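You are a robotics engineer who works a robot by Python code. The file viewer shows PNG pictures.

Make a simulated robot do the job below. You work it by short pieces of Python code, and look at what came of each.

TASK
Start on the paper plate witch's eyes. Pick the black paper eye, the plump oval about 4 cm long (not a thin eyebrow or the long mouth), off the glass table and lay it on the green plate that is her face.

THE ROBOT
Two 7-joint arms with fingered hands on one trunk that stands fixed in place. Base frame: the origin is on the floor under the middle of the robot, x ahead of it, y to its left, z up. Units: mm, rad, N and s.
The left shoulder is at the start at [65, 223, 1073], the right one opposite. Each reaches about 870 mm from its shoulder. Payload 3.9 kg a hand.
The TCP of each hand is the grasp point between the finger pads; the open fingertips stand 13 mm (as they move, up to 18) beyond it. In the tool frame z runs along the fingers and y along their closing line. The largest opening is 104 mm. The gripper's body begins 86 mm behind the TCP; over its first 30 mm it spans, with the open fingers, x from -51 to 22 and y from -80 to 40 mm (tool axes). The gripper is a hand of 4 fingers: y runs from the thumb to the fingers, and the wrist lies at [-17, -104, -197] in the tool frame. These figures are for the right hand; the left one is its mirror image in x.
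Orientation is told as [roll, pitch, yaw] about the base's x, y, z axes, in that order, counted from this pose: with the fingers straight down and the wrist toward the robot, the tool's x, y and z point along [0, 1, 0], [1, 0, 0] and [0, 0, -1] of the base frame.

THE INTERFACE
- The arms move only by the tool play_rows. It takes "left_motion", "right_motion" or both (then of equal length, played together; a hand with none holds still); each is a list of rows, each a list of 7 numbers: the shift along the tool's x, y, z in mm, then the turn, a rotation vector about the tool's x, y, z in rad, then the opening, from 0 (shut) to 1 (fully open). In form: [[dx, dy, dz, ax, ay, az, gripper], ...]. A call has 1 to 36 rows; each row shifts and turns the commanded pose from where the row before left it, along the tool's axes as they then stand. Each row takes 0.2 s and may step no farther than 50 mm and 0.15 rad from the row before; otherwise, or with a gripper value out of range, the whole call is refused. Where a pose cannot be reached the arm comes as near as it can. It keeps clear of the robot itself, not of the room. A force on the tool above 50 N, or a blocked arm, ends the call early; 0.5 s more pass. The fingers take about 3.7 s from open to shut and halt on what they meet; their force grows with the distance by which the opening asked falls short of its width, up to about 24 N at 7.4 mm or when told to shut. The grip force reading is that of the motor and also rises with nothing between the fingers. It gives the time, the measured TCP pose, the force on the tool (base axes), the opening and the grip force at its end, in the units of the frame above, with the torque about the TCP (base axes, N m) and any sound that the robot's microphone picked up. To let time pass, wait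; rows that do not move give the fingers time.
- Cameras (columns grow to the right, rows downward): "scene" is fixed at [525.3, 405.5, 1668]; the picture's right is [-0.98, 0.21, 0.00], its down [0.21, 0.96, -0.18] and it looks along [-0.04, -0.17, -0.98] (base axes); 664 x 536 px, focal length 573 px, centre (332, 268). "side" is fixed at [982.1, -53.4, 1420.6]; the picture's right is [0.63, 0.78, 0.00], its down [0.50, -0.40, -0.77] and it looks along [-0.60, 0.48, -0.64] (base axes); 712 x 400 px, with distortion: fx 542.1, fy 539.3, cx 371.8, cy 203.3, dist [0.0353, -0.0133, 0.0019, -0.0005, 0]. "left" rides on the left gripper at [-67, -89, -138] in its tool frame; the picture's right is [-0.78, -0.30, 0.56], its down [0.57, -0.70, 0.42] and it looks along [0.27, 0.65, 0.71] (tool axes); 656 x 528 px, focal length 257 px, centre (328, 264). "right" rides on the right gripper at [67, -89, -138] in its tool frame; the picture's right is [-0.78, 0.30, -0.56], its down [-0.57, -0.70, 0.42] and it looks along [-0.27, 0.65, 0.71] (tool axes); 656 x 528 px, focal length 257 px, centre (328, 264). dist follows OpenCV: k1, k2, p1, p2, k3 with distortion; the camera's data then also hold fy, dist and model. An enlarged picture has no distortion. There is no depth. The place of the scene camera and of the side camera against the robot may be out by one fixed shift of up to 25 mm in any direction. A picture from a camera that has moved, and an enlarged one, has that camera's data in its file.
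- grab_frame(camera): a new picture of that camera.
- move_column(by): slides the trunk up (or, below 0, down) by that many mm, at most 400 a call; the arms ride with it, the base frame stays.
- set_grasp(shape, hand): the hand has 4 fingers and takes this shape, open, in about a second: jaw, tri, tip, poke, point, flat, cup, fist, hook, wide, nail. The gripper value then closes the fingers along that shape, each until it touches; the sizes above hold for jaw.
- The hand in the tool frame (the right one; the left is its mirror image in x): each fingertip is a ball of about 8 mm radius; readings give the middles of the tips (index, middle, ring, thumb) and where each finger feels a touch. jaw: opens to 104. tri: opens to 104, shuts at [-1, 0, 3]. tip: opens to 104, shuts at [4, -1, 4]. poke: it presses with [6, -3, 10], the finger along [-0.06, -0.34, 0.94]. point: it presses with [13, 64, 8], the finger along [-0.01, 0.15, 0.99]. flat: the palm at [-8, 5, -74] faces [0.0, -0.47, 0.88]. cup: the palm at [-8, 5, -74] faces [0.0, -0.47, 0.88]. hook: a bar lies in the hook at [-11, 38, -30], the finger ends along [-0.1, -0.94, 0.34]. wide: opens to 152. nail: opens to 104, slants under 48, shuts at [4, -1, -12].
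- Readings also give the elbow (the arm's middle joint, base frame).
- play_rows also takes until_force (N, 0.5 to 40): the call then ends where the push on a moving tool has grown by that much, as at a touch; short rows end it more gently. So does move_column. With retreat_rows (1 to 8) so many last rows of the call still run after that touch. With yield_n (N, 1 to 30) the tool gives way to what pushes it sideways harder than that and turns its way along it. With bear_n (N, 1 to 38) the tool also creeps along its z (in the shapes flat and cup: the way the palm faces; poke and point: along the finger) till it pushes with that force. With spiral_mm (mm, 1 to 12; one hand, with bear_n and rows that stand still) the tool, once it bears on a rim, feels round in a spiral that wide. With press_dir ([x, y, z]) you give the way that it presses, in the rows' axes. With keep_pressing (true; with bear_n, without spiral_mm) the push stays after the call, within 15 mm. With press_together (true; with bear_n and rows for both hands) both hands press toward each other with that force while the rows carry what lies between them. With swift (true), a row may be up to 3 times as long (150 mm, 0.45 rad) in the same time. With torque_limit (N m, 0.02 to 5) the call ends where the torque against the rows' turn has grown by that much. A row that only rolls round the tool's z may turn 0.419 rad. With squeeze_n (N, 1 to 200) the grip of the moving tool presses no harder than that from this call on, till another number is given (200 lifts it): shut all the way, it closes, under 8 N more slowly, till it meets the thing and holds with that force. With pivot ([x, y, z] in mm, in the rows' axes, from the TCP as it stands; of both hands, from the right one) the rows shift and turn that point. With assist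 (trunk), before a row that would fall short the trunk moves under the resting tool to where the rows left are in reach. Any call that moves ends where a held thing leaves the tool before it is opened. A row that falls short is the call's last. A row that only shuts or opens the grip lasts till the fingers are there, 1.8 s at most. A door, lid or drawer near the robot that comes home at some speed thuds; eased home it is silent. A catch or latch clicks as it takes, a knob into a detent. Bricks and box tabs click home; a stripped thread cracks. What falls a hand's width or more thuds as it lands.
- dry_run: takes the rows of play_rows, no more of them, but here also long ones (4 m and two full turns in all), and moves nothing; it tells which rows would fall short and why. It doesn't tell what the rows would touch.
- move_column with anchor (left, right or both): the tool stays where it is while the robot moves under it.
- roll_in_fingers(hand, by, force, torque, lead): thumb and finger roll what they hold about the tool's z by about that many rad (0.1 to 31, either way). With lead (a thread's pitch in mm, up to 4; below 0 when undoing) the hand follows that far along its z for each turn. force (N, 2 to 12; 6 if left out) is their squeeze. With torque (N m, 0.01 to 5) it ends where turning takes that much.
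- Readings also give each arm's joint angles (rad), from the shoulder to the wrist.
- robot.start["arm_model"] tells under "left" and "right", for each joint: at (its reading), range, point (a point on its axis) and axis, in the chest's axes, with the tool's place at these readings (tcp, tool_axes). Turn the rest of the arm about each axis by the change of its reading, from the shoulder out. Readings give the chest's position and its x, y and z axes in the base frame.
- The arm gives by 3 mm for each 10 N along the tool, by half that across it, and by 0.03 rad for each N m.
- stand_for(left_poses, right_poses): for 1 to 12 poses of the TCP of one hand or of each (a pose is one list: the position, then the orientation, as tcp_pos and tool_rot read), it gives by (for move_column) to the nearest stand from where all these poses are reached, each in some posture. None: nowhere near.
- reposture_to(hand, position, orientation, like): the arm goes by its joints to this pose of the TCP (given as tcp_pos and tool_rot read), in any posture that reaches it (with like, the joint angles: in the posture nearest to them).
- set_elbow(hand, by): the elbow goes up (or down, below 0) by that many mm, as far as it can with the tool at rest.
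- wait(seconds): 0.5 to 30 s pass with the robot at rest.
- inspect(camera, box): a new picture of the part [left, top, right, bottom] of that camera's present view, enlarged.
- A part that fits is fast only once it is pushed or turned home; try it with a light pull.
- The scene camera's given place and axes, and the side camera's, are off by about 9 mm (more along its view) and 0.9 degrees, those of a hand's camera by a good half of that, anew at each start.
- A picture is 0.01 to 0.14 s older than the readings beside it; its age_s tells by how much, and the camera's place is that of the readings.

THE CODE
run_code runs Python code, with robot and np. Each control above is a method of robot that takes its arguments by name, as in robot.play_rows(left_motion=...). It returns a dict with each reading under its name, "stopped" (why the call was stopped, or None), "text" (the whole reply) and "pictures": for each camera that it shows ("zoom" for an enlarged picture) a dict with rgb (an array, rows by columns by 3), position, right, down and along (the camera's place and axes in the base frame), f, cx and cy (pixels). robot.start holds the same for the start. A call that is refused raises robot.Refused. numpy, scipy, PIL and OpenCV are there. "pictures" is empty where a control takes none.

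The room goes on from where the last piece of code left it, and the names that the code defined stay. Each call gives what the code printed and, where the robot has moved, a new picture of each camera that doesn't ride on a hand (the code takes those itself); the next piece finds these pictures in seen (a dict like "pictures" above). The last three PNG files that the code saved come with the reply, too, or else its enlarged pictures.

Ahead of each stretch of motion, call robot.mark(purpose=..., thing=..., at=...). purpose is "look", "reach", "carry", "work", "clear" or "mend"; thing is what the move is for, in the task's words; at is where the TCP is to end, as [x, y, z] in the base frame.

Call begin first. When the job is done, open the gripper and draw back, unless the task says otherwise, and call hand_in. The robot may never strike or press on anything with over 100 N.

Request:
begin()

```text
The code runs in /workdir/runs/start0.
time: 0.0
left_tcp_pos: [405.1, 451.9, 983.9]
left_tool_rot: [0.001, 0.0, -0.002]
left_ft_force: [0.2, -0.5, 0.7]
left_torque: [0.01, 0.0, 0.04]
left_gripper_width: 103.8
left_finger_force: 0.0
left_shape: jaw
left_fingertips: [[-11.9, 59.2, 2.9], [11.7, 60.3, 3.6], [34.6, 60.1, -0.4], [0.9, -59.9, 0.6]]
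left_joint angles: [-0.246, 1.038, 0.805, 2.34, 1.281, -1.679, 0.3]
left_elbow: [38.2, 482.4, 944.2]
right_tcp_pos: [508.9, 27.5, 1035.9]
right_tool_rot: [0.0, 0.0, 0.0]
right_ft_force: [0.3, 0.2, 0.3]
right_torque: [0.03, -0.01, -0.02]
right_gripper_width: 103.6
right_finger_force: 0.0
right_shape: jaw
right_fingertips: [[12.0, 58.8, 3.3], [-10.6, 59.4, 4.2], [-34.9, 58.9, -0.2], [0.3, -60.1, 1.1]]
right_joint angles: [1.614, 0.803, -0.962, 1.759, -1.95, 1.698, -1.927]
right_elbow: [354.9, -318.8, 1153.8]
trunk travel left (down, up): [-525.0, 415.0]
chest position: [0.7, 0.1, 1072.6]
chest axes: [[1.0, -0.0004, -0.0001], [0.0004, 1.0, -0.0001], [0.0001, 0.0001, 1.0]]
at 0 s; pictures: scene, side
```

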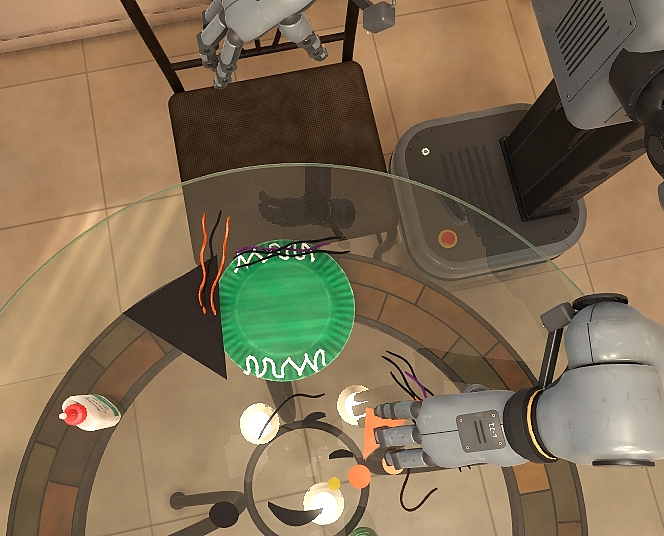

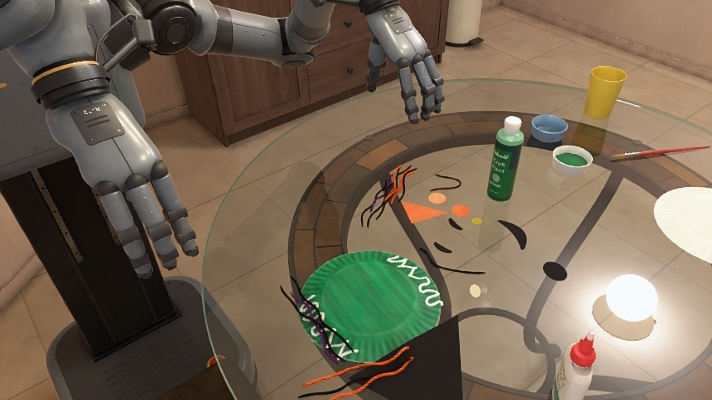

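```python
from PIL import Image
import cv2
def save(p,name):
    Image.fromarray(np.asarray(p['rgb']).astype(np.uint8)).save(name)
print(robot.start.keys())
for k,p in robot.start['pictures'].items():
    print(k,{a:b for a,b in p.items() if a!='rgb'})
z1=robot.inspect(camera='scene',box=[180,380,400,536]); save(z1['pictures']['zoom'],'z1.png')
z2=robot.inspect(camera='side',box=[400,170,620,320]); save(z2['pictures']['zoom'],'z2.png')
print({a:b for a,b in z1['pictures']['zoom'].items() if a!='rgb'})
l=robot.grab_frame(camera='left'); save(l['pictures']['left'],'l.png')
print(robot.start['arm_model'])
```

```text
dict_keys(['stopped', 'text', 'time', 'left_tcp_pos', 'left_tool_rot', 'left_ft_force', 'left_torque', 'left_gripper_width', 'left_finger_force', 'left_shape', 'left_fingertips', 'left_joint angles', 'left_elbow', 'right_tcp_pos', 'right_tool_rot', 'right_ft_force', 'right_torque', 'right_gripper_width', 'right_finger_force', 'right_shape', 'right_fingertips', 'right_joint angles', 'right_elbow', 'trunk travel left (down, up)', 'chest position', 'chest axes', 'pictures', 'arm_model'])
scene {'position': array([ 525.3,  405.5, 1668. ]), 'right': array([-0.977 ,  0.2131,  0.    ]), 'down': array([ 0.2098,  0.9617, -0.1765]), 'along': array([-0.0376, -0.1724, -0.9843]), 'f': 573.4, 'cx': 332.0, 'cy': 268.0, 'age_s': 0.084}
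right {'position': array([ 419.4,   92.2, 1175.2]), 'right': array([ 0.2977, -0.7752,  0.5572]), 'down': array([-0.7012, -0.5736, -0.4234]), 'along': array([ 0.6478, -0.2646, -0.7144]), 'f': 256.6, 'cx': 328.0, 'cy': 264.0, 'age_s': 0.033}
left {'position': array([ 315.4,  383.9, 1121.6]), 'right': array([-0.2966, -0.776 , -0.5566]), 'down': array([-0.7012,  0.5726, -0.4247]), 'along': array([ 0.6483,  0.2643, -0.714 ]), 'f': 256.6, 'cx': 328.0, 'cy': 264.0, 'age_s': 0.023}
side {'position': array([ 982.1,  -53.4, 1420.6]), 'right': array([0.6254, 0.7803, 0.    ]), 'down': array([ 0.502 , -0.4023, -0.7656]), 'along': array([-0.5974,  0.4788, -0.6433]), 'f': 542.1, 'cx': 371.8, 'cy': 203.3, 'fy': 539.3, 'dist': array([ 0.0353, -0.0133,  0.0019, -0.0005,  0.    ]), 'model': 'radial', 'age_s': 0.107}
{'position': array([ 525.3,  405.5, 1668. ]), 'right': array([-0.977 ,  0.2131,  0.    ]), 'down': array([ 0.2098,  0.9617, -0.1765]), 'along': array([-0.0376, -0.1724, -0.9843]), 'f': 1730.6, 'cx': 458.8, 'cy': -272.9, 'age_s': 0.084}
{'left': {'at': [-0.24522, 1.03934, 0.80407, 2.33961, 1.2809, -1.67953, 0.2995], 'range': [[-1.15192, 2.96706], [-0.40143, 2.56563], [-2.56563, 2.56563], [0.03491, 2.51327], [-2.86234, 2.86234], [-2.00713, 2.00713], [-3.00197, 3.00197]], 'point': [[69.8, 153.4, 0.1], [64.9, 222.7, 0.7], [49.3, 296.9, -41.4], [36.6, 482.6, -126.4], [124.7, 477.6, -55.8], [299.8, 468.3, 107.7], [332.9, 468.3, 63.8]], 'axis': [[0.0, -0.9553, -0.2957], [0.9701, 0.0718, -0.2318], [0.1793, -0.8556, 0.4856], [0.5852, -0.304, -0.7517], [-0.693, 0.2938, -0.6583], [-0.2361, -0.9553, -0.1778], [-0.602, 0.0002, 0.7985]], 'slides': [False, False, False, False, False, False, False], 'tcp': [404.3, 451.5, -88.8], 'tool_axes': [[0.0005, 1.0, 0.0001], [1.0, -0.0005, 0.0002], [0.0002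, 0.0001, -1.0]]}, 'right': {'at': [1.61408, 0.80198, -0.96237, 1.75929, -1.95006, 1.69873, -1.92615], 'range': [[-1.15192, 2.96706], [-0.40143, 2.56563], [-2.56563, 2.56563], [0.03491, 2.51327], [-2.86234, 2.86234], [-2.00713, 2.00713], [-3.00197, 3.00197]], 'point': [[69.8, -153.7, 0.1], [90.4, -216.9, 20.5], [166.3, -255.8, 36.0], [354.6, -320.9, 82.5], [404.0, -227.8, 123.5], [404.1, 9.1, 160.6], [437.2, 9.1, 116.7]], 'axis': [[0.0, -0.9554, 0.2954], [0.0434, -0.2951, -0.9545], [0.8758, -0.4485, 0.1785], [-0.3104, -0.24, 0.9198], [0.1991, 0.9297, 0.3098], [-0.7485, 0.3483, -0.5642], [0.6019, 0.0, -0.7985]], 'slides': [False, False, False, False, False, False, False], 'tcp': [508.6, 25.9, -35.9], 'tool_axes': [[0.0003, 1.0, 0.0003], [1.0, -0.0003, 0.0002], [0.0002, 0.0003, -1.0]]}}
at 0 s; pictures: z1.png, z2.png, l.png
```

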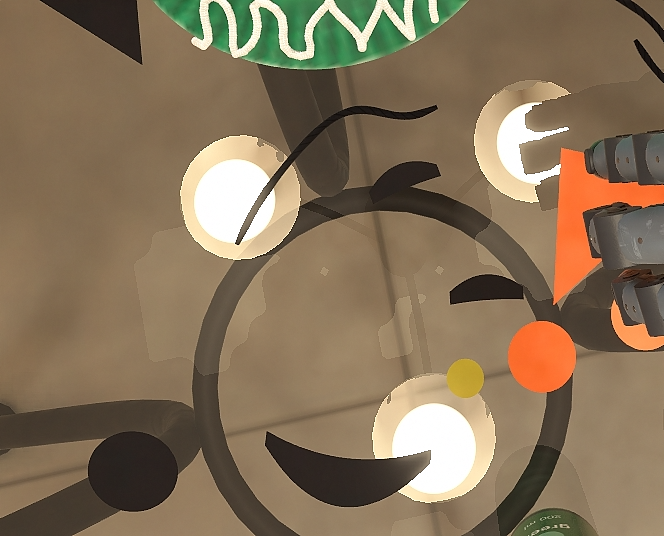

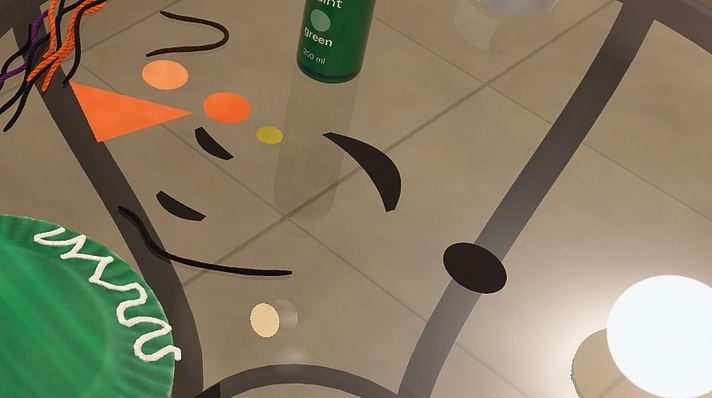

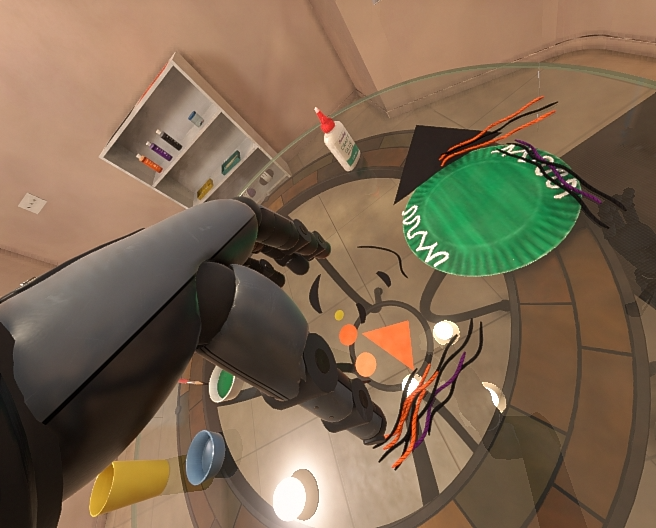

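```python
def ray(p,u,v):
    if 'dist' in p and p.get('dist') is not None:
        K=np.array([[p['f'],0,p['cx']],[0,p.get('fy',p['f']),p['cy']],[0,0,1]])
        x,y=cv2.undistortPoints(np.array([[[u,v]]],float),K,np.array(p['dist']))[0,0]
    else:
        x=(u-p['cx'])/p['f']; y=(v-p['cy'])/p.get('fy',p['f'])
    d=x*np.array(p['right'])+y*np.array(p['down'])+np.array(p['along'])
    return np.array(p['position'],float),d/np.linalg.norm(d)
def onz(p,u,v,z):
    o,d=ray(p,u,v); return o+d*(z-o[2])/d[2]
def tri(rs):
    A=np.zeros((3,3));b=np.zeros(3)
    for o,d in rs:
        M=np.eye(3)-np.outer(d,d);A+=M;b+=M@o
    x=np.linalg.solve(A,b)
    return x,[float(np.linalg.norm(np.cross(x-o,d)).round(1)) for o,d in rs]
def proj(p,X):
    d=np.array(X)-p['position']
    return np.array([p['cx']+p['f']*(d@p['right'])/(d@p['along']),p['cy']+p.get('fy',p['f'])*(d@p['down'])/(d@p['along'])])
np.set_printoptions(precision=2,suppress=True)
Z1=z1['pictures']['zoom'];Z2=z2['pictures']['zoom'];L0=l['pictures']['left']
S=robot.start['pictures']
pts={'eye':((133,471),(475,267),None),'yellow':((465,378),(269.5,135),(339.5,315)),'orange':((542,356),(227,108),(348,335)),'nosetip':((554,304),(194,113),(362,334)),'mouthtipL':((267,431),(389,211),None)}
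for k,(a,b,c) in pts.items():
    rs=[ray(Z1,*a),ray(Z2,*b)]
    print(k,tri(rs))
    if c: print('   ',tri(rs+[ray(L0,*c)]), tri([rs[0],ray(L0,*c)]), tri([rs[1],ray(L0,*c)]))
r=robot.grab_frame(camera='right'); save(r['pictures']['right'],'r.png'); R0=r['pictures']['right']
z3=robot.inspect(camera='scene',box=[190,220,390,400]); save(z3['pictures']['zoom'],'z1.png')
z4=robot.inspect(camera='side',box=[500,240,610,302]); save(z4['pictures']['zoom'],'z2.png')
```

```text
eye (array([710.47, 562.3 , 778.88]), [16.9, 16.9])
yellow (array([546.3 , 555.94, 774.18]), [15.7, 15.7])
    (array([542.35, 552.21, 761.32]), [23.0, 12.2, 17.5]) (array([564.26, 569.53, 702.79]), [11.3, 11.3]) (array([532.96, 538.98, 768.03]), [7.6, 7.6])
orange (array([507.51, 554.47, 772.65]), [15.2, 15.2])
    (array([502.87, 551.07, 759.83]), [22.4, 11.8, 17.0]) (array([521.83, 569.9 , 695.78]), [10.1, 10.1]) (array([494.3 , 538.07, 767.05]), [7.3, 7.3])
nosetip (array([496.75, 532.21, 772.57]), [14.6, 14.6])
    (array([491.74, 528.16, 760.33]), [22.1, 10.9, 17.4]) (array([509.44, 544.52, 694.62]), [10.9, 10.9]) (array([483.51, 515.94, 767.33]), [7.7, 7.7])
mouthtipL (array([645.21, 559.18, 777.41]), [15.5, 15.5])
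at 0 s; pictures: r.png, z1.png, z2.png
```

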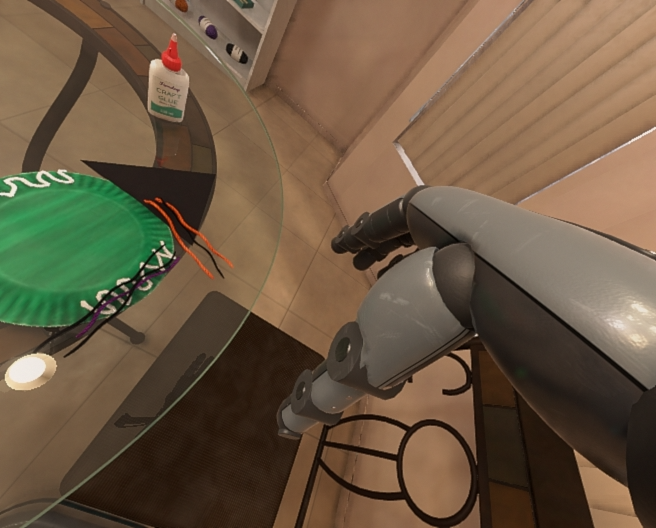

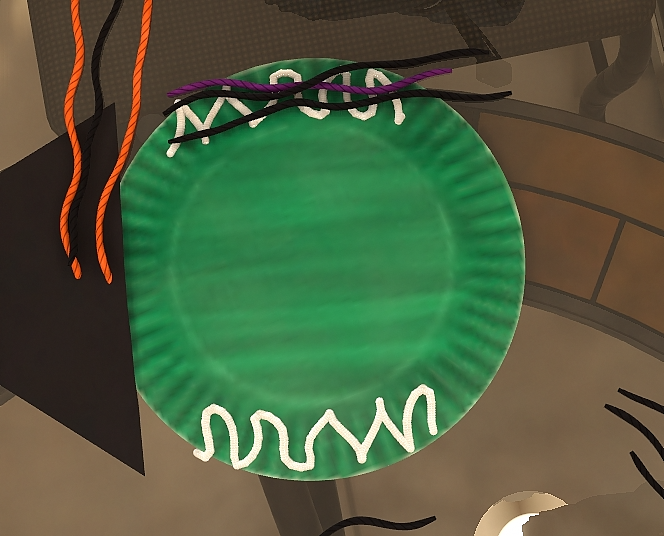

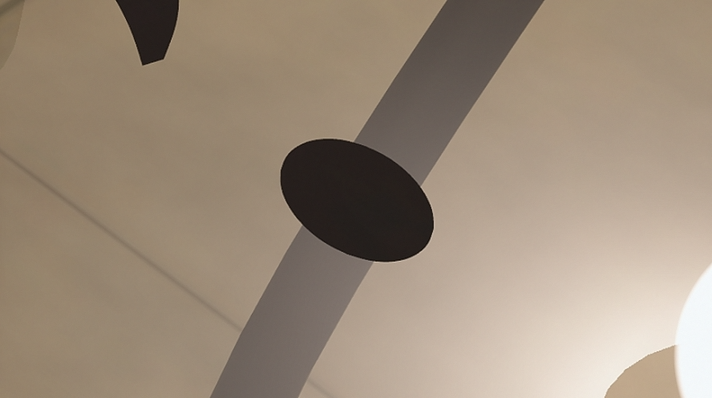

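```python
Z3=z3['pictures']['zoom'];Z4=z4['pictures']['zoom']
def zoom(cam,box,name):
    p=robot.inspect(camera=cam,box=box)['pictures']['zoom']; save(p,name); return p
A1=zoom('side',[340,30,500,130],'a1.png')
A2=zoom('side',[80,190,260,292],'a2.png')
A3=zoom('scene',[185,0,345,110],'a3.png')
```

```text
at 0 s; pictures: a1.png, a2.png, a3.png
```

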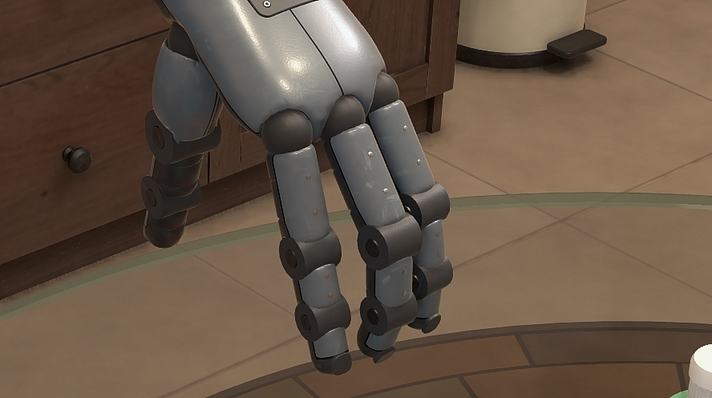

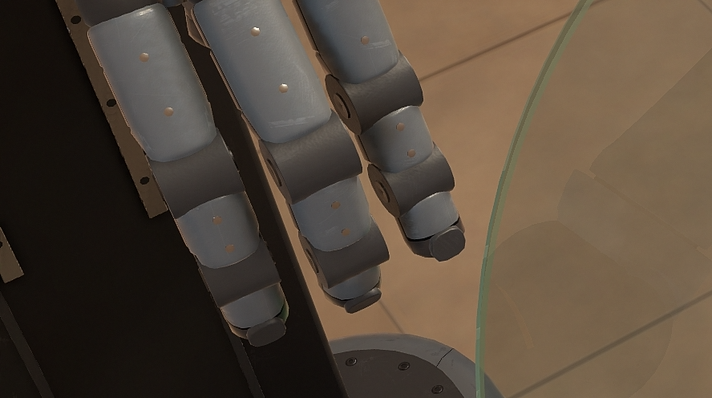

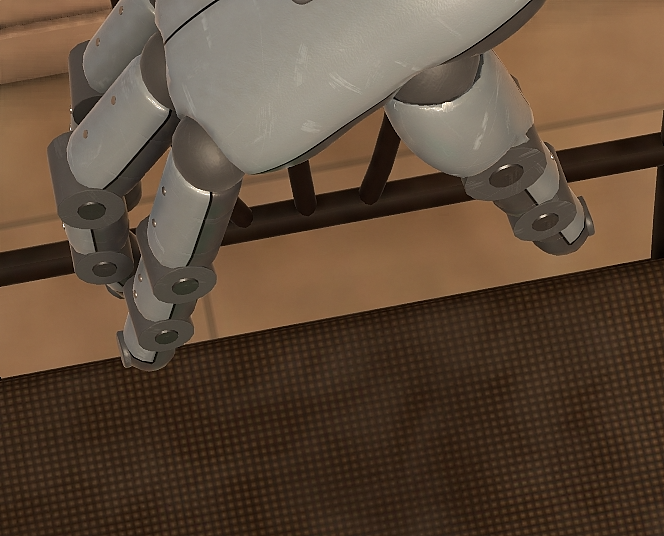

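```python
B1=zoom('left',[290,230,450,390],'b1.png')
B2=zoom('left',[380,85,620,285],'b2.png')
B3=zoom('right',[0,140,270,370],'b3.png')
```

```text
at 0 s; pictures: b1.png, b2.png, b3.png
```

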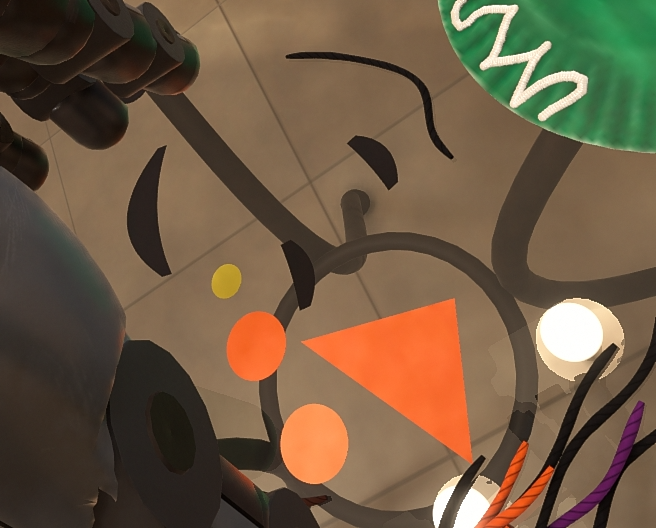

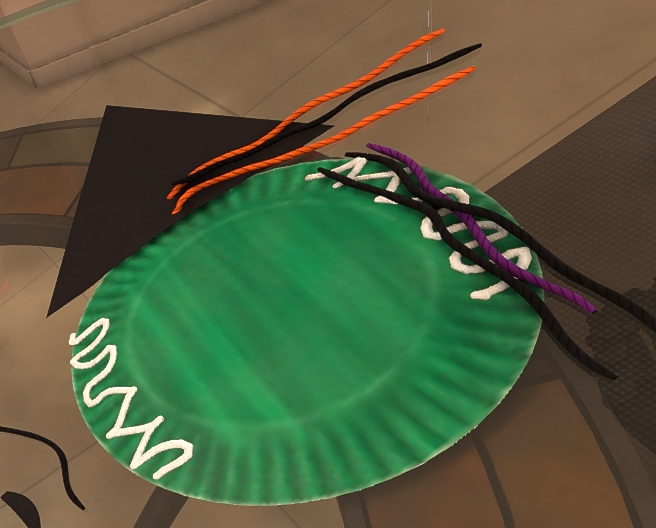

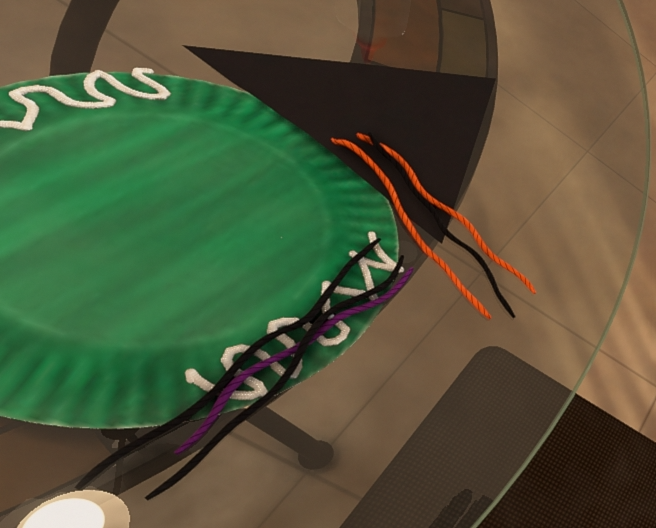

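```python
C1=zoom('side',[260,240,500,400],'c1.png')
C2=zoom('scene',[110,195,370,405],'c2.png')
C3=zoom('scene',[194,488,254,536],'c3.png')
```

```text
at 0 s; pictures: c1.png, c2.png, c3.png
```

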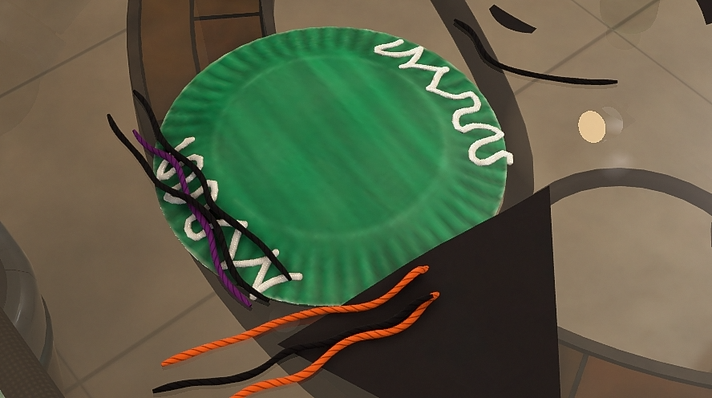

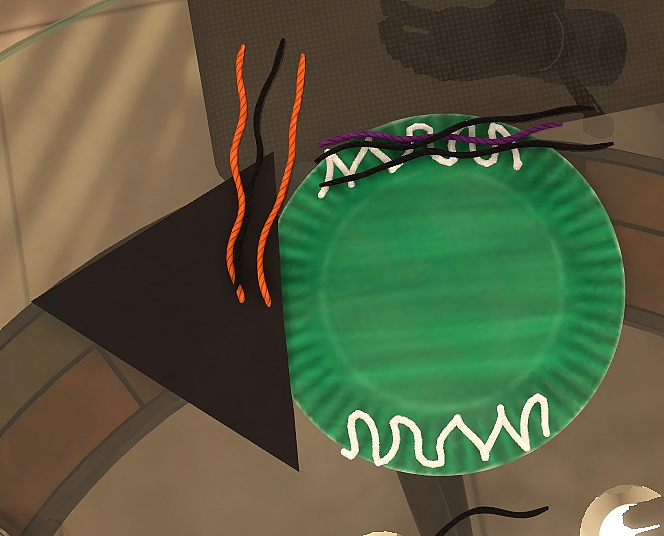

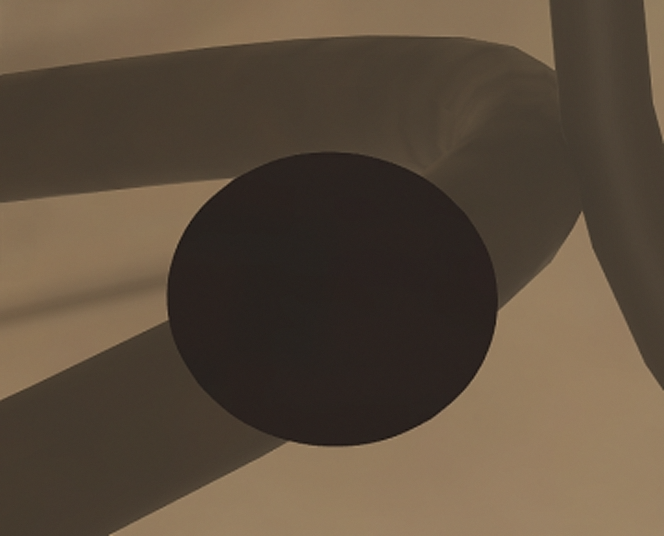

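```python
from scipy.spatial.transform import Rotation as Rot
from scipy.optimize import least_squares
R00=np.array([[0,1,0],[1,0,0],[0,0,-1.]]).T
def Rtool(rpy): return Rot.from_euler('xyz',rpy).as_matrix()@R00
def tips(rd,h): return np.array(rd[h+'_tcp_pos'])+np.array(rd[h+'_fingertips'])@Rtool(rd[h+'_tool_rot']).T
TL=tips(robot.start,'left');TR=tips(robot.start,'right')
for nm,p,T in [('A1',A1,TL),('A2',A2,TR),('A3',A3,TR),('B1',B1,TL),('L0',L0,TL),('R0',R0,TR),('Z1',Z1,TL)]:
    print(nm,[proj(p,t).round() for t in T])
def corr(p,c):
    M=np.array([p['right'],p['down'],p['along']]).T
    M2=M@Rot.from_rotvec(c[:3]).as_matrix()
    q=dict(p);q['position']=np.array(p['position'])+M@c[3:6]
    q['right'],q['down'],q['along']=M2.T
    return q
obs=[]
def add(name,*os):
    for cam,p,uv in os: obs.append((name,cam,p,np.array(uv,float)))
add('t_eye',('scene',C3,(332,299)),('side',Z4,(357,200)))
add('t_yel',('scene',Z1,(465,378)),('side',Z2,(269.5,135)),('left',B1,(226.5,281)))
add('t_or',('scene',Z1,(542,356.5)),('side',Z2,(227,108)),('left',B1,(256,346)))
add('t_or2',('side',Z2,(165,74.5)),('left',B1,(314,444)))
add('t_nose',('scene',Z1,(554,304)),('side',Z2,(194,113)),('left',B1,(301,342)))
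add('t_nose2',('scene',Z1,(561,148)),('side',Z2,(98,142)),('left',B1,(455,298)))
add('t_nose3',('side',Z2,(70,81)),('left',B1,(472,462)))
add('t_m1',('scene',Z1,(267,431)),('side',Z2,(387,211.5)),('left',B1,(166,146)))
add('t_m2',('scene',Z1,(431,450)),('side',Z2,(323,135)),('left',B1,(171,274)))
add('y1',('scene',Z1,(238,243)),('side',Z2,(292,272.5)),('left',B1,(286,56)))
add('y2',('scene',Z1,(437,108)),('side',Z2,(120,207)),('left',B1,(452,158)))
add('h1',('scene',C2,(299,471)),('side',C1,(550,184)),('left',B2,(47,318)),('right',B3,(183,45)))
add('h2',('scene',C2,(31,301)),('left',B2,(107,105)),('right',B3,(495,79)))
add('h3',('scene',C2,(273,151)),('side',C1,(277,344)),('left',B2,(335,126)),('right',B3,(443,243)))
add('o1',('scene',C2,(303,54)),('side',C1,(162,364)),('left',B2,(475,68)),('right',B3,(490,318)))
add('o1b',('scene',C2,(268,306)),('side',C1,(428,268)),('left',B2,(174,213)),('right',B3,(332,140)))
add('o2',('scene',C2,(243,45)),('left',B2,(444,31)),('right',B3,(535,292)))
add('k1',('scene',C2,(282,39)),('side',C1,(153,391)),('left',B2,(481,45)),('right',B3,(514,317)))
add('p1',('scene',C2,(562,124)),('side',C1,(135,131)),('left',B2,(596,311)),('right',B3,(177,452)))
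add('k2',('scene',C2,(613,144)),('side',C1,(135,91)),('left',B2,(616,378)),('right',B3,(78,487)))
known={'Li':TL[0],'Lm':TL[1],'Lr':TL[2],'Lt':TL[3],'Ri':TR[0],'Rm':TR[1],'Rr':TR[2],'Rt':TR[3]}
add('Li',('side',A1,(330,355)),('left',B1,(168,66)))
add('Lm',('side',A1,(376,342)),('left',B1,(95,117)))
add('Lr',('side',A1,(424,315)),('left',B1,(18,163)))
add('Lt',('side',A1,(164,229)),('left',L0,(371,430)))
add('Ri',('side',A2,(432,228)),('scene',A3,(148,349)),('right',R0,(340,245)))
add('Rm',('side',A2,(350,279)),('right',R0,(362,261)))
add('Rr',('side',A2,(256,313)))
add('Rt',('scene',A3,(562,228)),('right',R0,(293,421)))
cams=['scene','side','left','right']
def solve():
    names=sorted({o[0] for o in obs if o[0] not in known})
    X0=[]
    for n in names:
        rs=[ray(o[2],*o[3]) for o in obs if o[0]==n]
        X0.append(tri(rs)[0])
    x0=np.r_[np.zeros(24),760,np.ravel(X0)]
    def f(x,ret=False):
        C={c:x[6*i:6*i+6] for i,c in enumerate(cams)}
        P=dict(known);P.update({n:x[25+3*i:28+3*i] for i,n in enumerate(names)})
        res=[];rep=[]
        for n,c,p,uv in obs:
            q=corr(p,C[c]); d=np.linalg.norm(P[n]-q['position'])
            e=(proj(q,P[n])-uv)/p['f']*d
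            res+=list(e/(1.2 if n in known else 0.6)); rep.append((n,c,e.round(1)))
        for c in cams:
            s=(0.012,15) if c in('scene','side') else (0.007,3.5)
            res+=list(C[c][:3]/s[0])+list(C[c][3:]/s[1])
        for n in names:
            if n.startswith('t_'): res.append((P[n][2]-x[24])/0.3)
        return (C,P,x[24],rep) if ret else np.array(res)
    s=least_squares(f,x0,loss='soft_l1',x_scale='jac')
    cov=np.linalg.inv(s.jac.T@s.jac)
    print('cost',s.cost,'sd z',cov[24,24]**.5)
    return f(s.x,True)
C,P,ZT,rep=solve()
print(ZT);print({k:(v[:3]*57.3,v[3:]) for k,v in C.items()});print(P);print([r for r in rep if np.abs(r[2]).max()>1])
```

```text
A1 [array([324., 373.]), array([370., 356.]), array([413., 328.]), array([157., 241.])]
A2 [array([408., 254.]), array([325., 298.]), array([224., 329.]), array([194.,  35.])]
A3 [array([196., 312.]), array([181., 244.]), array([164., 160.]), array([590., 191.])]
B1 [array([152.,  62.]), array([ 83., 114.]), array([  8., 157.]), array([280., 593.])]
L0 [array([317., 249.]), array([296., 264.]), array([273., 278.]), array([355., 410.])]
R0 [array([335., 248.]), array([355., 263.]), array([379., 278.]), array([291., 407.])]
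Z1 [array([631.,  91.]), array([642., 153.]), array([657., 214.]), array([938.,  58.])]
cost 29.37228542200384 sd z 1.4499794170946012
764.4471621149783
{'scene': (array([ 0.36,  0.51, -0.45]), array([  3.86, -16.44,  29.8 ])), 'side': (array([-0.36,  0.03,  0.22]), array([-4.29,  1.55, -6.33])), 'left': (array([-0.28, -0.34,  0.46]), array([-3.83, -2.46, 11.11])), 'right': (array([ 0.19, -0.29,  0.15]), array([-2.07,  1.63,  8.87]))}
{'Li': array([464.28, 439.88, 980.99]), 'Lm': array([465.42, 463.48, 980.31]), 'Lr': array([465.27, 486.38, 984.33]), 'Lt': array([345.2 , 452.92, 983.3 ]), 'Ri': array([ 567.7,   39.5, 1032.6]), 'Rm': array([ 568.3,   16.9, 1031.7]), 'Rr': array([ 567.8,   -7.4, 1036.1]), 'Rt': array([ 448.8,   27.8, 1034.8]), 'h1': array([663.63, 362.02, 765.04]), 'h2': array([802.2 , 230.4 , 765.71]), 'h3': array([645.94, 169.47, 764.21]), 'k1': array([627.43, 100.92, 765.85]), 'k2': array([441.06, 207.87, 764.73]), 'o1': array([616.9 , 113.22, 765.82]), 'o1b': array([663.6 , 263.16, 769.91]), 'o2': array([652.29, 100.07, 766.06]), 'p1': array([469.27, 189.48, 764.96]), 't_eye': array([701.01, 548.64, 764.45]), 't_m1': array([635.23, 544.44, 764.44]), 't_m2': array([560.22, 568.9 , 764.39]), 't_nose': array([488.5 , 516.3 , 764.46]), 't_nose2': array([468.79, 444.76, 764.43]), 't_nose3': array([409.55, 471.6 , 764.57]), 't_or': array([499.14, 538.39, 764.38]), 't_or2': array([445.89, 529.86, 764.45]), 't_yel': array([537.5 , 540.29, 764.45]), 'y1': array([633.19, 456.14, 766.47]), 'y2': array([524.7 , 413.2 , 765.47])}
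[('Lr', 'side', array([-1.5, -1.2])), ('Lt', 'side', array([ 0.3, -1.1])), ('Lt', 'left', array([-1.5, -2.5])), ('Ri', 'side', array([0.2, 1.8])), ('Rm', 'right', array([-2.,  1.])), ('Rt', 'right', array([ 0.8, -3.9]))]
at 0 s; pictures: none, as the robot has not moved
```

```python
def blob(p,seed,thr=55):
    g=np.asarray(p['rgb']).astype(np.uint8).max(2)
    m=(cv2.GaussianBlur(g,(3,3),0)<thr).astype(np.uint8)
    n,lab=cv2.connectedComponents(m)
    m=(lab==lab[int(seed[1]),int(seed[0])]).astype(np.uint8)
    cs,_=cv2.findContours(m,cv2.RETR_EXTERNAL,cv2.CHAIN_APPROX_NONE)
    return max(cs,key=len)[:,0,:]
for p,c,s,t in[(C3,'scene',(332,299),56),(Z4,'side',(357,200),70)]:
    ct=blob(p,s,t); q=corr(p,C[c])
    W=np.array([onz(q,u,v,ZT) for u,v in ct])
    print(cv2.fitEllipse(W[:,:2].astype(np.float32)))
q=corr(C2,C['scene'])
for uv in[(443,294),(625,294),(443,475),(443,113),(322,294),(566,294)]: print(uv,onz(q,*uv,ZT+3),onz(q,*uv,ZT+15))
# heights on the plate: glue ends
for a,b,c in [((547,434),(402,40),(156,476)),((519,167),(191,139),(472,296)),((322,196),(301,277),(306,179)),((342,455),(511,164),(71,328))]:
    print(tri([ray(corr(C2,C['scene']),*a),ray(corr(C1,C['side']),*b),ray(corr(B2,C['left']),*c)]))
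for yaw in [0,0.3,0.6,0.9,1.3,-0.2]:
    print(yaw,robot.stand_for(left_poses=[[701,549,775,0,0,yaw],[701,549,850,0,0,yaw],[580,300,790,0,0,yaw]])['text'])
```

```text
((701.1994018554688, 548.6730346679688), (35.68095016479492, 42.75249481201172), 71.43087768554688)
((700.4075317382812, 548.6051635742188), (35.47406768798828, 42.38228225708008), 69.05290985107422)
(443, 294) [560.72 277.29 767.45] [560.12 278.77 779.45]
(625, 294) [454.03 299.76 767.45] [454.9  300.94 779.45]
(443, 475) [581.15 381.67 767.45] [580.27 381.72 779.45]
(443, 113) [539.35 168.07 767.45] [539.04 171.06 779.45]
(322, 294) [631.51 262.38 767.45] [629.93 264.07 779.45]
(566, 294) [488.65 292.47 767.45] [489.04 293.75 779.45]
(array([516.75, 371.35, 766.82]), [0.3, 0.2, 0.1])
(array([501.72, 211.89, 771.02]), [1.2, 0.9, 1.9])
(array([621.81, 204.3 , 768.15]), [1.0, 0.4, 1.0])
(array([638.14, 355.88, 767.28]), [2.5, 1.6, 1.8])
0 by: None
0.3 by: None
0.6 by: None
0.9 by: None
1.3 by: None
-0.2 by: None
at 0 s; pictures: scene, side
```

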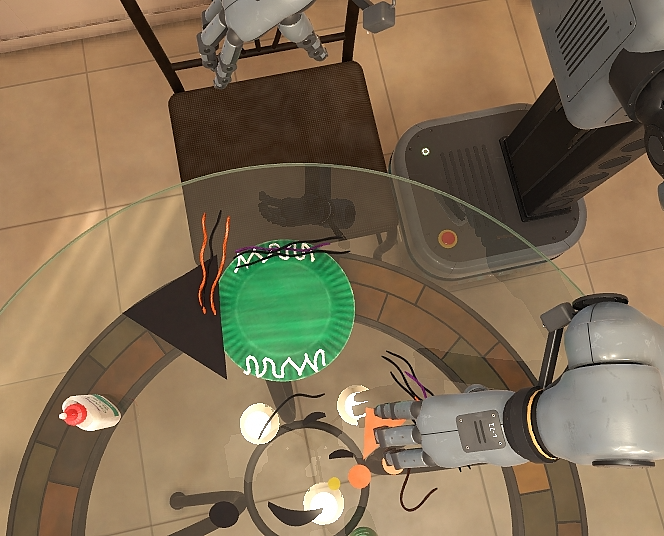

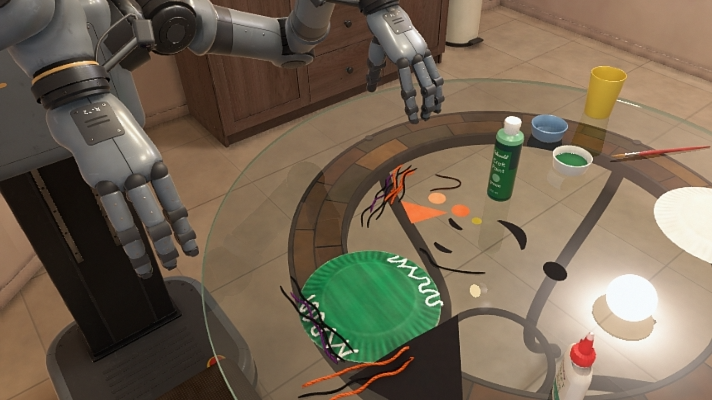

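```python
AM=robot.start['arm_model']['left']
q0=np.array(AM['at']);lo,hi=np.array(AM['range']).T
PT=np.array(AM['point']);AX=np.array(AM['axis']);AX/=np.linalg.norm(AX,axis=1)[:,None]
CH=np.array(robot.start['chest position'])
def fk(q,dz=0):
    R=np.eye(3);t=np.zeros(3);J=[]
    for i in range(7):
        J.append(R@PT[i]+t+CH+[0,0,dz])
        Ri=Rot.from_rotvec(AX[i]*(q[i]-q0[i])).as_matrix()
        t=t+R@(PT[i]-Ri@PT[i]);R=R@Ri
    return R@np.array(AM['tcp'])+t+CH+[0,0,dz],R@np.array(AM['tool_axes']).T,np.array(J)
def ik(p,R,dz=0,qi=None):
    qi=q0 if qi is None else qi
    def f(q):
        a,b,_=fk(q,dz)
        return np.r_[a-p,500*Rot.from_matrix(b@R.T).as_rotvec(),0.3*(q-qi)]
    s=least_squares(f,np.clip(qi,lo+.06,hi-.06),bounds=(lo+.05,hi-.05),max_nfev=60)
    return s.x,np.linalg.norm(s.fun[:6])
import time
t0=time.time()
for dz in [0,-100,-170]:
  for pitch in [0,-0.15,-0.3,-0.45]:
    print(dz,pitch,[round(ik(np.array([701,549,775]),Rtool([0,pitch,yaw]),dz)[1]) for yaw in [-0.35,0,0.3,0.6,0.9,1.22]])
print(time.time()-t0)
```

```text
0 0 [10, 0, 0, 0, 0, 0]
0 -0.15 [0, 0, 0, 0, 0, 0]
0 -0.3 [0, 0, 0, 0, 0, 0]
0 -0.45 [0, 0, 0, 0, 0, 0]
-100 0 [1, 0, 0, 0, 0, 0]
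-100 -0.15 [0, 0, 0, 0, 0, 0]
-100 -0.3 [0, 0, 0, 0, 0, 0]
-100 -0.45 [0, 0, 0, 0, 0, 86]
-170 0 [2, 0, 0, 0, 0, 0]
-170 -0.15 [0, 0, 0, 0, 0, 0]
-170 -0.3 [0, 0, 0, 0, 0, 58]
-170 -0.45 [0, 0, 0, 0, 0, 59]
4.875993728637695
at 0 s; pictures: none, as the robot has not moved
```

```python
for yaw in [0,0.3,0.6,1.22]:
    q,e=ik(np.array([701,549,775]),Rtool([0,0,yaw]));print(yaw,q,fk(q)[2][[1,3,5]].round().tolist())
def rows_to(p0,R0_,p1,R1,g0,g1,n):
    rows=[];rv=Rot.from_matrix(R0_.T@R1).as_rotvec()/n
    R=R0_.copy()
    for i in range(n):
        d=R.T@((np.array(p1,float)-p0)/n)
        rows.append([*map(float,d),*map(float,rv),float(g0+(g1-g0)*(i+1)/n)])
        R=R@Rot.from_rotvec(rv).as_matrix()
    return rows
p0=np.array(robot.start['left_tcp_pos']);Rs=Rtool(robot.start['left_tool_rot'])
for yaw in [-0.35,0,0.3,0.6,1.22]:
    print(yaw,robot.dry_run(left_motion=rows_to(p0,Rs,[701,549,775],Rtool([0,0,yaw]),1,1,12))['text'])
    print(robot.stand_for(left_poses=[[701,549,775,0,0,yaw]])['text'],robot.stand_for(left_poses=[[580,300,790,0,0,yaw]])['text'])
```

```text
0 [ 0.79  0.82 -0.14  0.77  0.92 -1.05 -0.3 ] [[85.0, 221.0, 1079.0], [286.0, 401.0, 969.0], [597.0, 566.0, 972.0]]
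0.3 [ 0.7   0.81 -0.18  0.93  0.69 -1.04  0.18] [[84.0, 222.0, 1077.0], [271.0, 404.0, 950.0], [596.0, 534.0, 972.0]]
0.6 [ 0.71  0.87 -0.39  0.98  0.6  -1.06  0.67] [[84.0, 221.0, 1078.0], [267.0, 412.0, 957.0], [605.0, 504.0, 972.0]]
1.22 [ 0.88  0.68 -0.37  0.7   0.22 -1.3   1.23] [[86.0, 221.0, 1080.0], [315.0, 358.0, 964.0], [649.0, 457.0, 972.0]]
-0.35 left hand would fall short: row 12 (row 12: the arm is stretched; short by 11.0 mm and 0.017 rad; the last pose is in reach with the trunk moved by -100.0 mm; with assist the robot looks for a place from which the rows are in reach)
left fingertips at the last pose, as now bent (base frame): [[751.0, 517.0, 772.0], [760.0, 539.0, 771.0], [768.0, 561.0, 775.0], [644.0, 569.0, 774.0]]
by: None by: 0.0
0 every row is in reach
left fingertips at the last pose, as now bent (base frame): [[759.0, 537.0, 772.0], [760.0, 560.0, 771.0], [760.0, 584.0, 775.0], [640.0, 549.0, 774.0]]
by: None by: 0.0
0.3 every row is in reach
left fingertips at the last pose, as now bent (base frame): [[760.0, 555.0, 772.0], [754.0, 577.0, 771.0], [747.0, 600.0, 775.0], [643.0, 531.0, 774.0]]
by: None by: 0.0
0.6 every row is in reach
left fingertips at the last pose, as now bent (base frame): [[756.0, 573.0, 772.0], [743.0, 592.0, 771.0], [730.0, 612.0, 775.0], [651.0, 515.0, 774.0]]
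by: -100.0 by: 0.0
1.22 every row is in reach
left fingertips at the last pose, as now bent (base frame): [[732.0, 600.0, 772.0], [710.0, 609.0, 771.0], [688.0, 617.0, 775.0], [680.0, 493.0, 774.0]]
by: None by: 0.0
at 0 s; pictures: scene, side
```

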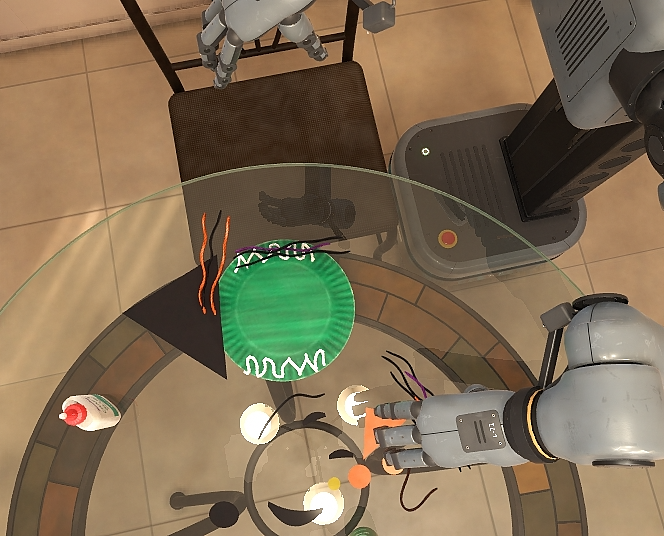

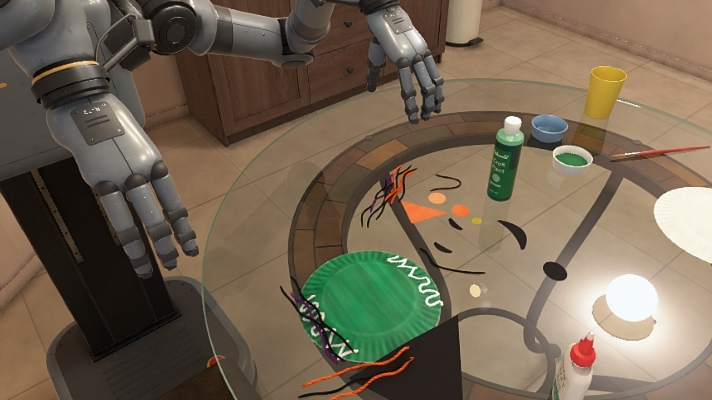

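```python
for roll,yaw in [(0,0),(0.1,-0.2),(0.15,-0.25),(0.15,-0.33),(0.2,-0.33),(0.25,-0.33)]:
    q,e=ik(np.array([703,553,777]),Rtool([roll,0,yaw]));print(roll,yaw,q,round(e,1),fk(q)[2][[3,5]].round().tolist(), robot.dry_run(left_motion=rows_to(p0,Rs,[703,553,772],Rtool([roll,0,yaw]),1,1,12))['text'][:60])
qs=corr(S['side'],C['side'])
b=onz(qs,500,193,ZT);print('bottle',b)
o,d=ray(qs,513,121);t=((b[:2]-o[:2])@d[:2])/(d[:2]@d[:2]);print(o+t*d)
print('plate inner ring centre',tri([ray(corr(C2,C['scene']),444,289),ray(corr(C1,C['side']),332,143),ray(corr(B2,C['left']),289,305)]))
D1=zoom('side',[290,245,450,365],'d1.png')
```

```text
0 0 [ 0.82  0.81 -0.13  0.73  0.92 -1.05 -0.32] 0.0 [[292.0, 398.0, 976.0], [599.0, 570.0, 974.0]] every row is in reach
left fingertips at the last pose, as n
0.1 -0.2 [ 0.83  0.85 -0.23  0.72  1.05 -1.03 -0.55] 0.0 [[290.0, 404.0, 983.0], [600.0, 571.0, 974.0]] every row is in reach
left fingertips at the last pose, as n
0.15 -0.25 [ 0.81  0.83 -0.16  0.76  0.98 -1.05 -0.6 ] 0.0 [[288.0, 402.0, 974.0], [599.0, 566.0, 974.0]] every row is in reach
left fingertips at the last pose, as n
0.15 -0.33 [ 0.85  0.86 -0.23  0.69  1.11 -1.04 -0.73] 0.0 [[293.0, 403.0, 987.0], [600.0, 575.0, 974.0]] every row is in reach
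left fingertips at the last pose, as n
0.2 -0.33 [ 0.81  0.95 -0.43  0.82  1.23 -0.95 -0.63] 0.0 [[275.0, 422.0, 989.0], [597.0, 565.0, 973.0]] every row is in reach
left fingertips at the last pose, as n
0.25 -0.33 [ 0.74  0.86 -0.21  0.88  1.   -1.   -0.63] 0.0 [[273.0, 412.0, 966.0], [594.0, 556.0, 972.0]] every row is in reach
left fingertips at the last pose, as n
bottle [510.66 634.21 764.45]
[509.1  633.14 925.1 ]
plate inner ring centre (array([558.25, 272.02, 773.27]), [3.3, 4.6, 7.8])
at 0 s; pictures: scene, side, d1.png
```

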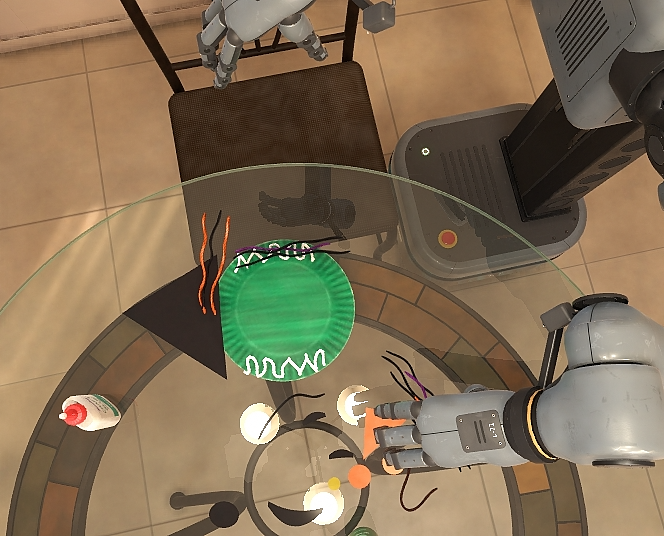

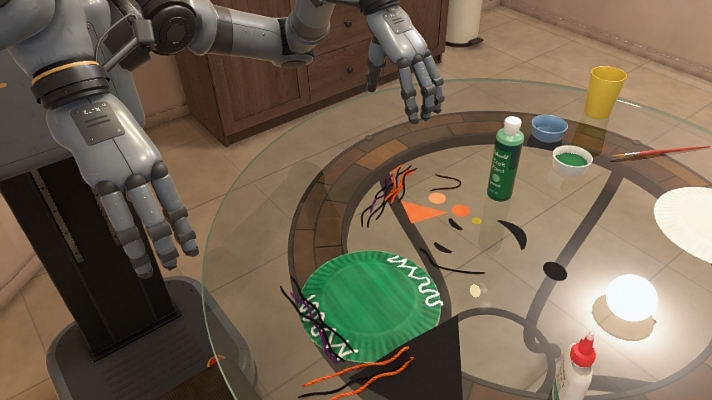

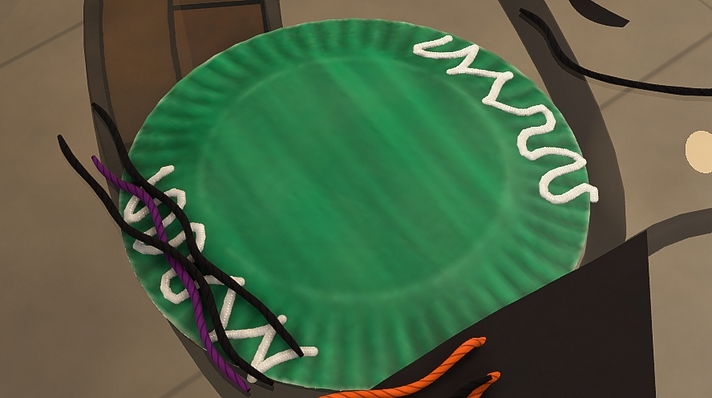

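```python
def path_rows(p0,R0_,pts,Rs_,gs):
    rows=[];p=np.array(p0,float);R=R0_
    for q,Rn,g in zip(pts,Rs_,gs):
        rows.append([*map(float,R.T@(q-p)),*map(float,Rot.from_matrix(R.T@Rn).as_rotvec()),float(g)])
        p=q;R=Rn
    return rows
def bez(cp,s):
    cp=[np.array(c,float) for c in cp]
    while len(cp)>1: cp=[a*(1-s)+b*s for a,b in zip(cp,cp[1:])]
    return cp[0]
def curve(cp,Ra,Rb,g,n):
    ss=[(1-np.cos(np.pi*(i+1)/n))/2 for i in range(n)]
    rv=Rot.from_matrix(Ra.T@Rb).as_rotvec()
    return path_rows(cp[0],Ra,[bez(cp,s) for s in ss],[Ra@Rot.from_rotvec(rv*s).as_matrix() for s in ss],[g]*n)
def show(r):
    print('\n'.join(x for x in r['text'].split('\n') if not x.startswith('right') and not x.startswith('chest axes')))
RG=Rtool([0.18,0,-0.3])
eye=np.array([701,548.6,ZT])
hover=eye+[0,0,8+30]-RG@np.array([-4,0,5])
print(hover)
rows=curve([p0,[620,490,960],hover+[0,0,60],hover],Rs,RG,18/104,16)
d=robot.dry_run(left_motion=rows);print(d['text'])
assert 'every row' in d['text']
robot.mark(purpose='reach',thing='black paper eye',at=hover.tolist())
r=robot.set_grasp(shape='tip',hand='left');show(r)
r=robot.play_rows(left_motion=rows);show(r);rh=r
L1=robot.grab_frame(camera='left')['pictures']['left'];save(L1,'l.png')
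E1=zoom('left',[270,260,430,400],'e1.png')
E2=zoom('side',[480,200,640,300],'e2.png')
```

```text
[701.9  551.5  808.08]
every row is in reach
left fingertips at the last pose, as now bent (base frame): [[754.0, 523.0, 803.0], [762.0, 545.0, 806.0], [769.0, 567.0, 814.0], [644.0, 569.0, 807.0]]
time: 0.9
left_tcp_pos: [404.8, 452.1, 984.0]
left_tool_rot: [0.001, 0.0, 0.0]
left_ft_force: [-0.2, -0.2, 1.7]
left_torque: [0.01, -0.01, -0.01]
left_gripper_width: 98.2
left_finger_force: 0.1
left_shape: tip
left_fingertips: [[-11.6, 57.4, 3.0], [10.9, -3.0, -41.1], [30.2, -7.8, -49.3], [0.9, -59.9, 0.6]]
left_joint angles: [-0.246, 1.038, 0.805, 2.339, 1.281, -1.679, 0.298]
left_elbow: [38.2, 482.4, 944.2]
trunk travel left (down, up): [-525.0, 415.0]
chest position: [0.6, 0.0, 1072.6]
time: 4.6
left_tcp_pos: [702.6, 551.8, 807.2]
left_tool_rot: [0.175, 0.005, -0.298]
left_ft_force: [-0.3, 0.7, -0.1]
left_torque: [0.01, -0.02, 0.0]
left_gripper_width: 17.6
left_finger_force: 0.0
left_shape: tip
left_fingertips: [[-8.0, 16.0, 3.3], [11.5, -4.1, -46.3], [30.6, -7.3, -53.3], [0.2, -17.9, 3.4]]
left_joint angles: [0.817, 0.949, -0.342, 0.853, 1.157, -1.038, -0.569]
left_elbow: [276.6, 424.6, 991.4]
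left joints allow a turn about the tool's z of: [0.175, -1.92]
trunk travel left (down, up): [-525.0, 415.0]
chest position: [0.7, 0.0, 1072.6]
at 5 s; pictures: scene, side, l.png, e1.png, e2.png
```

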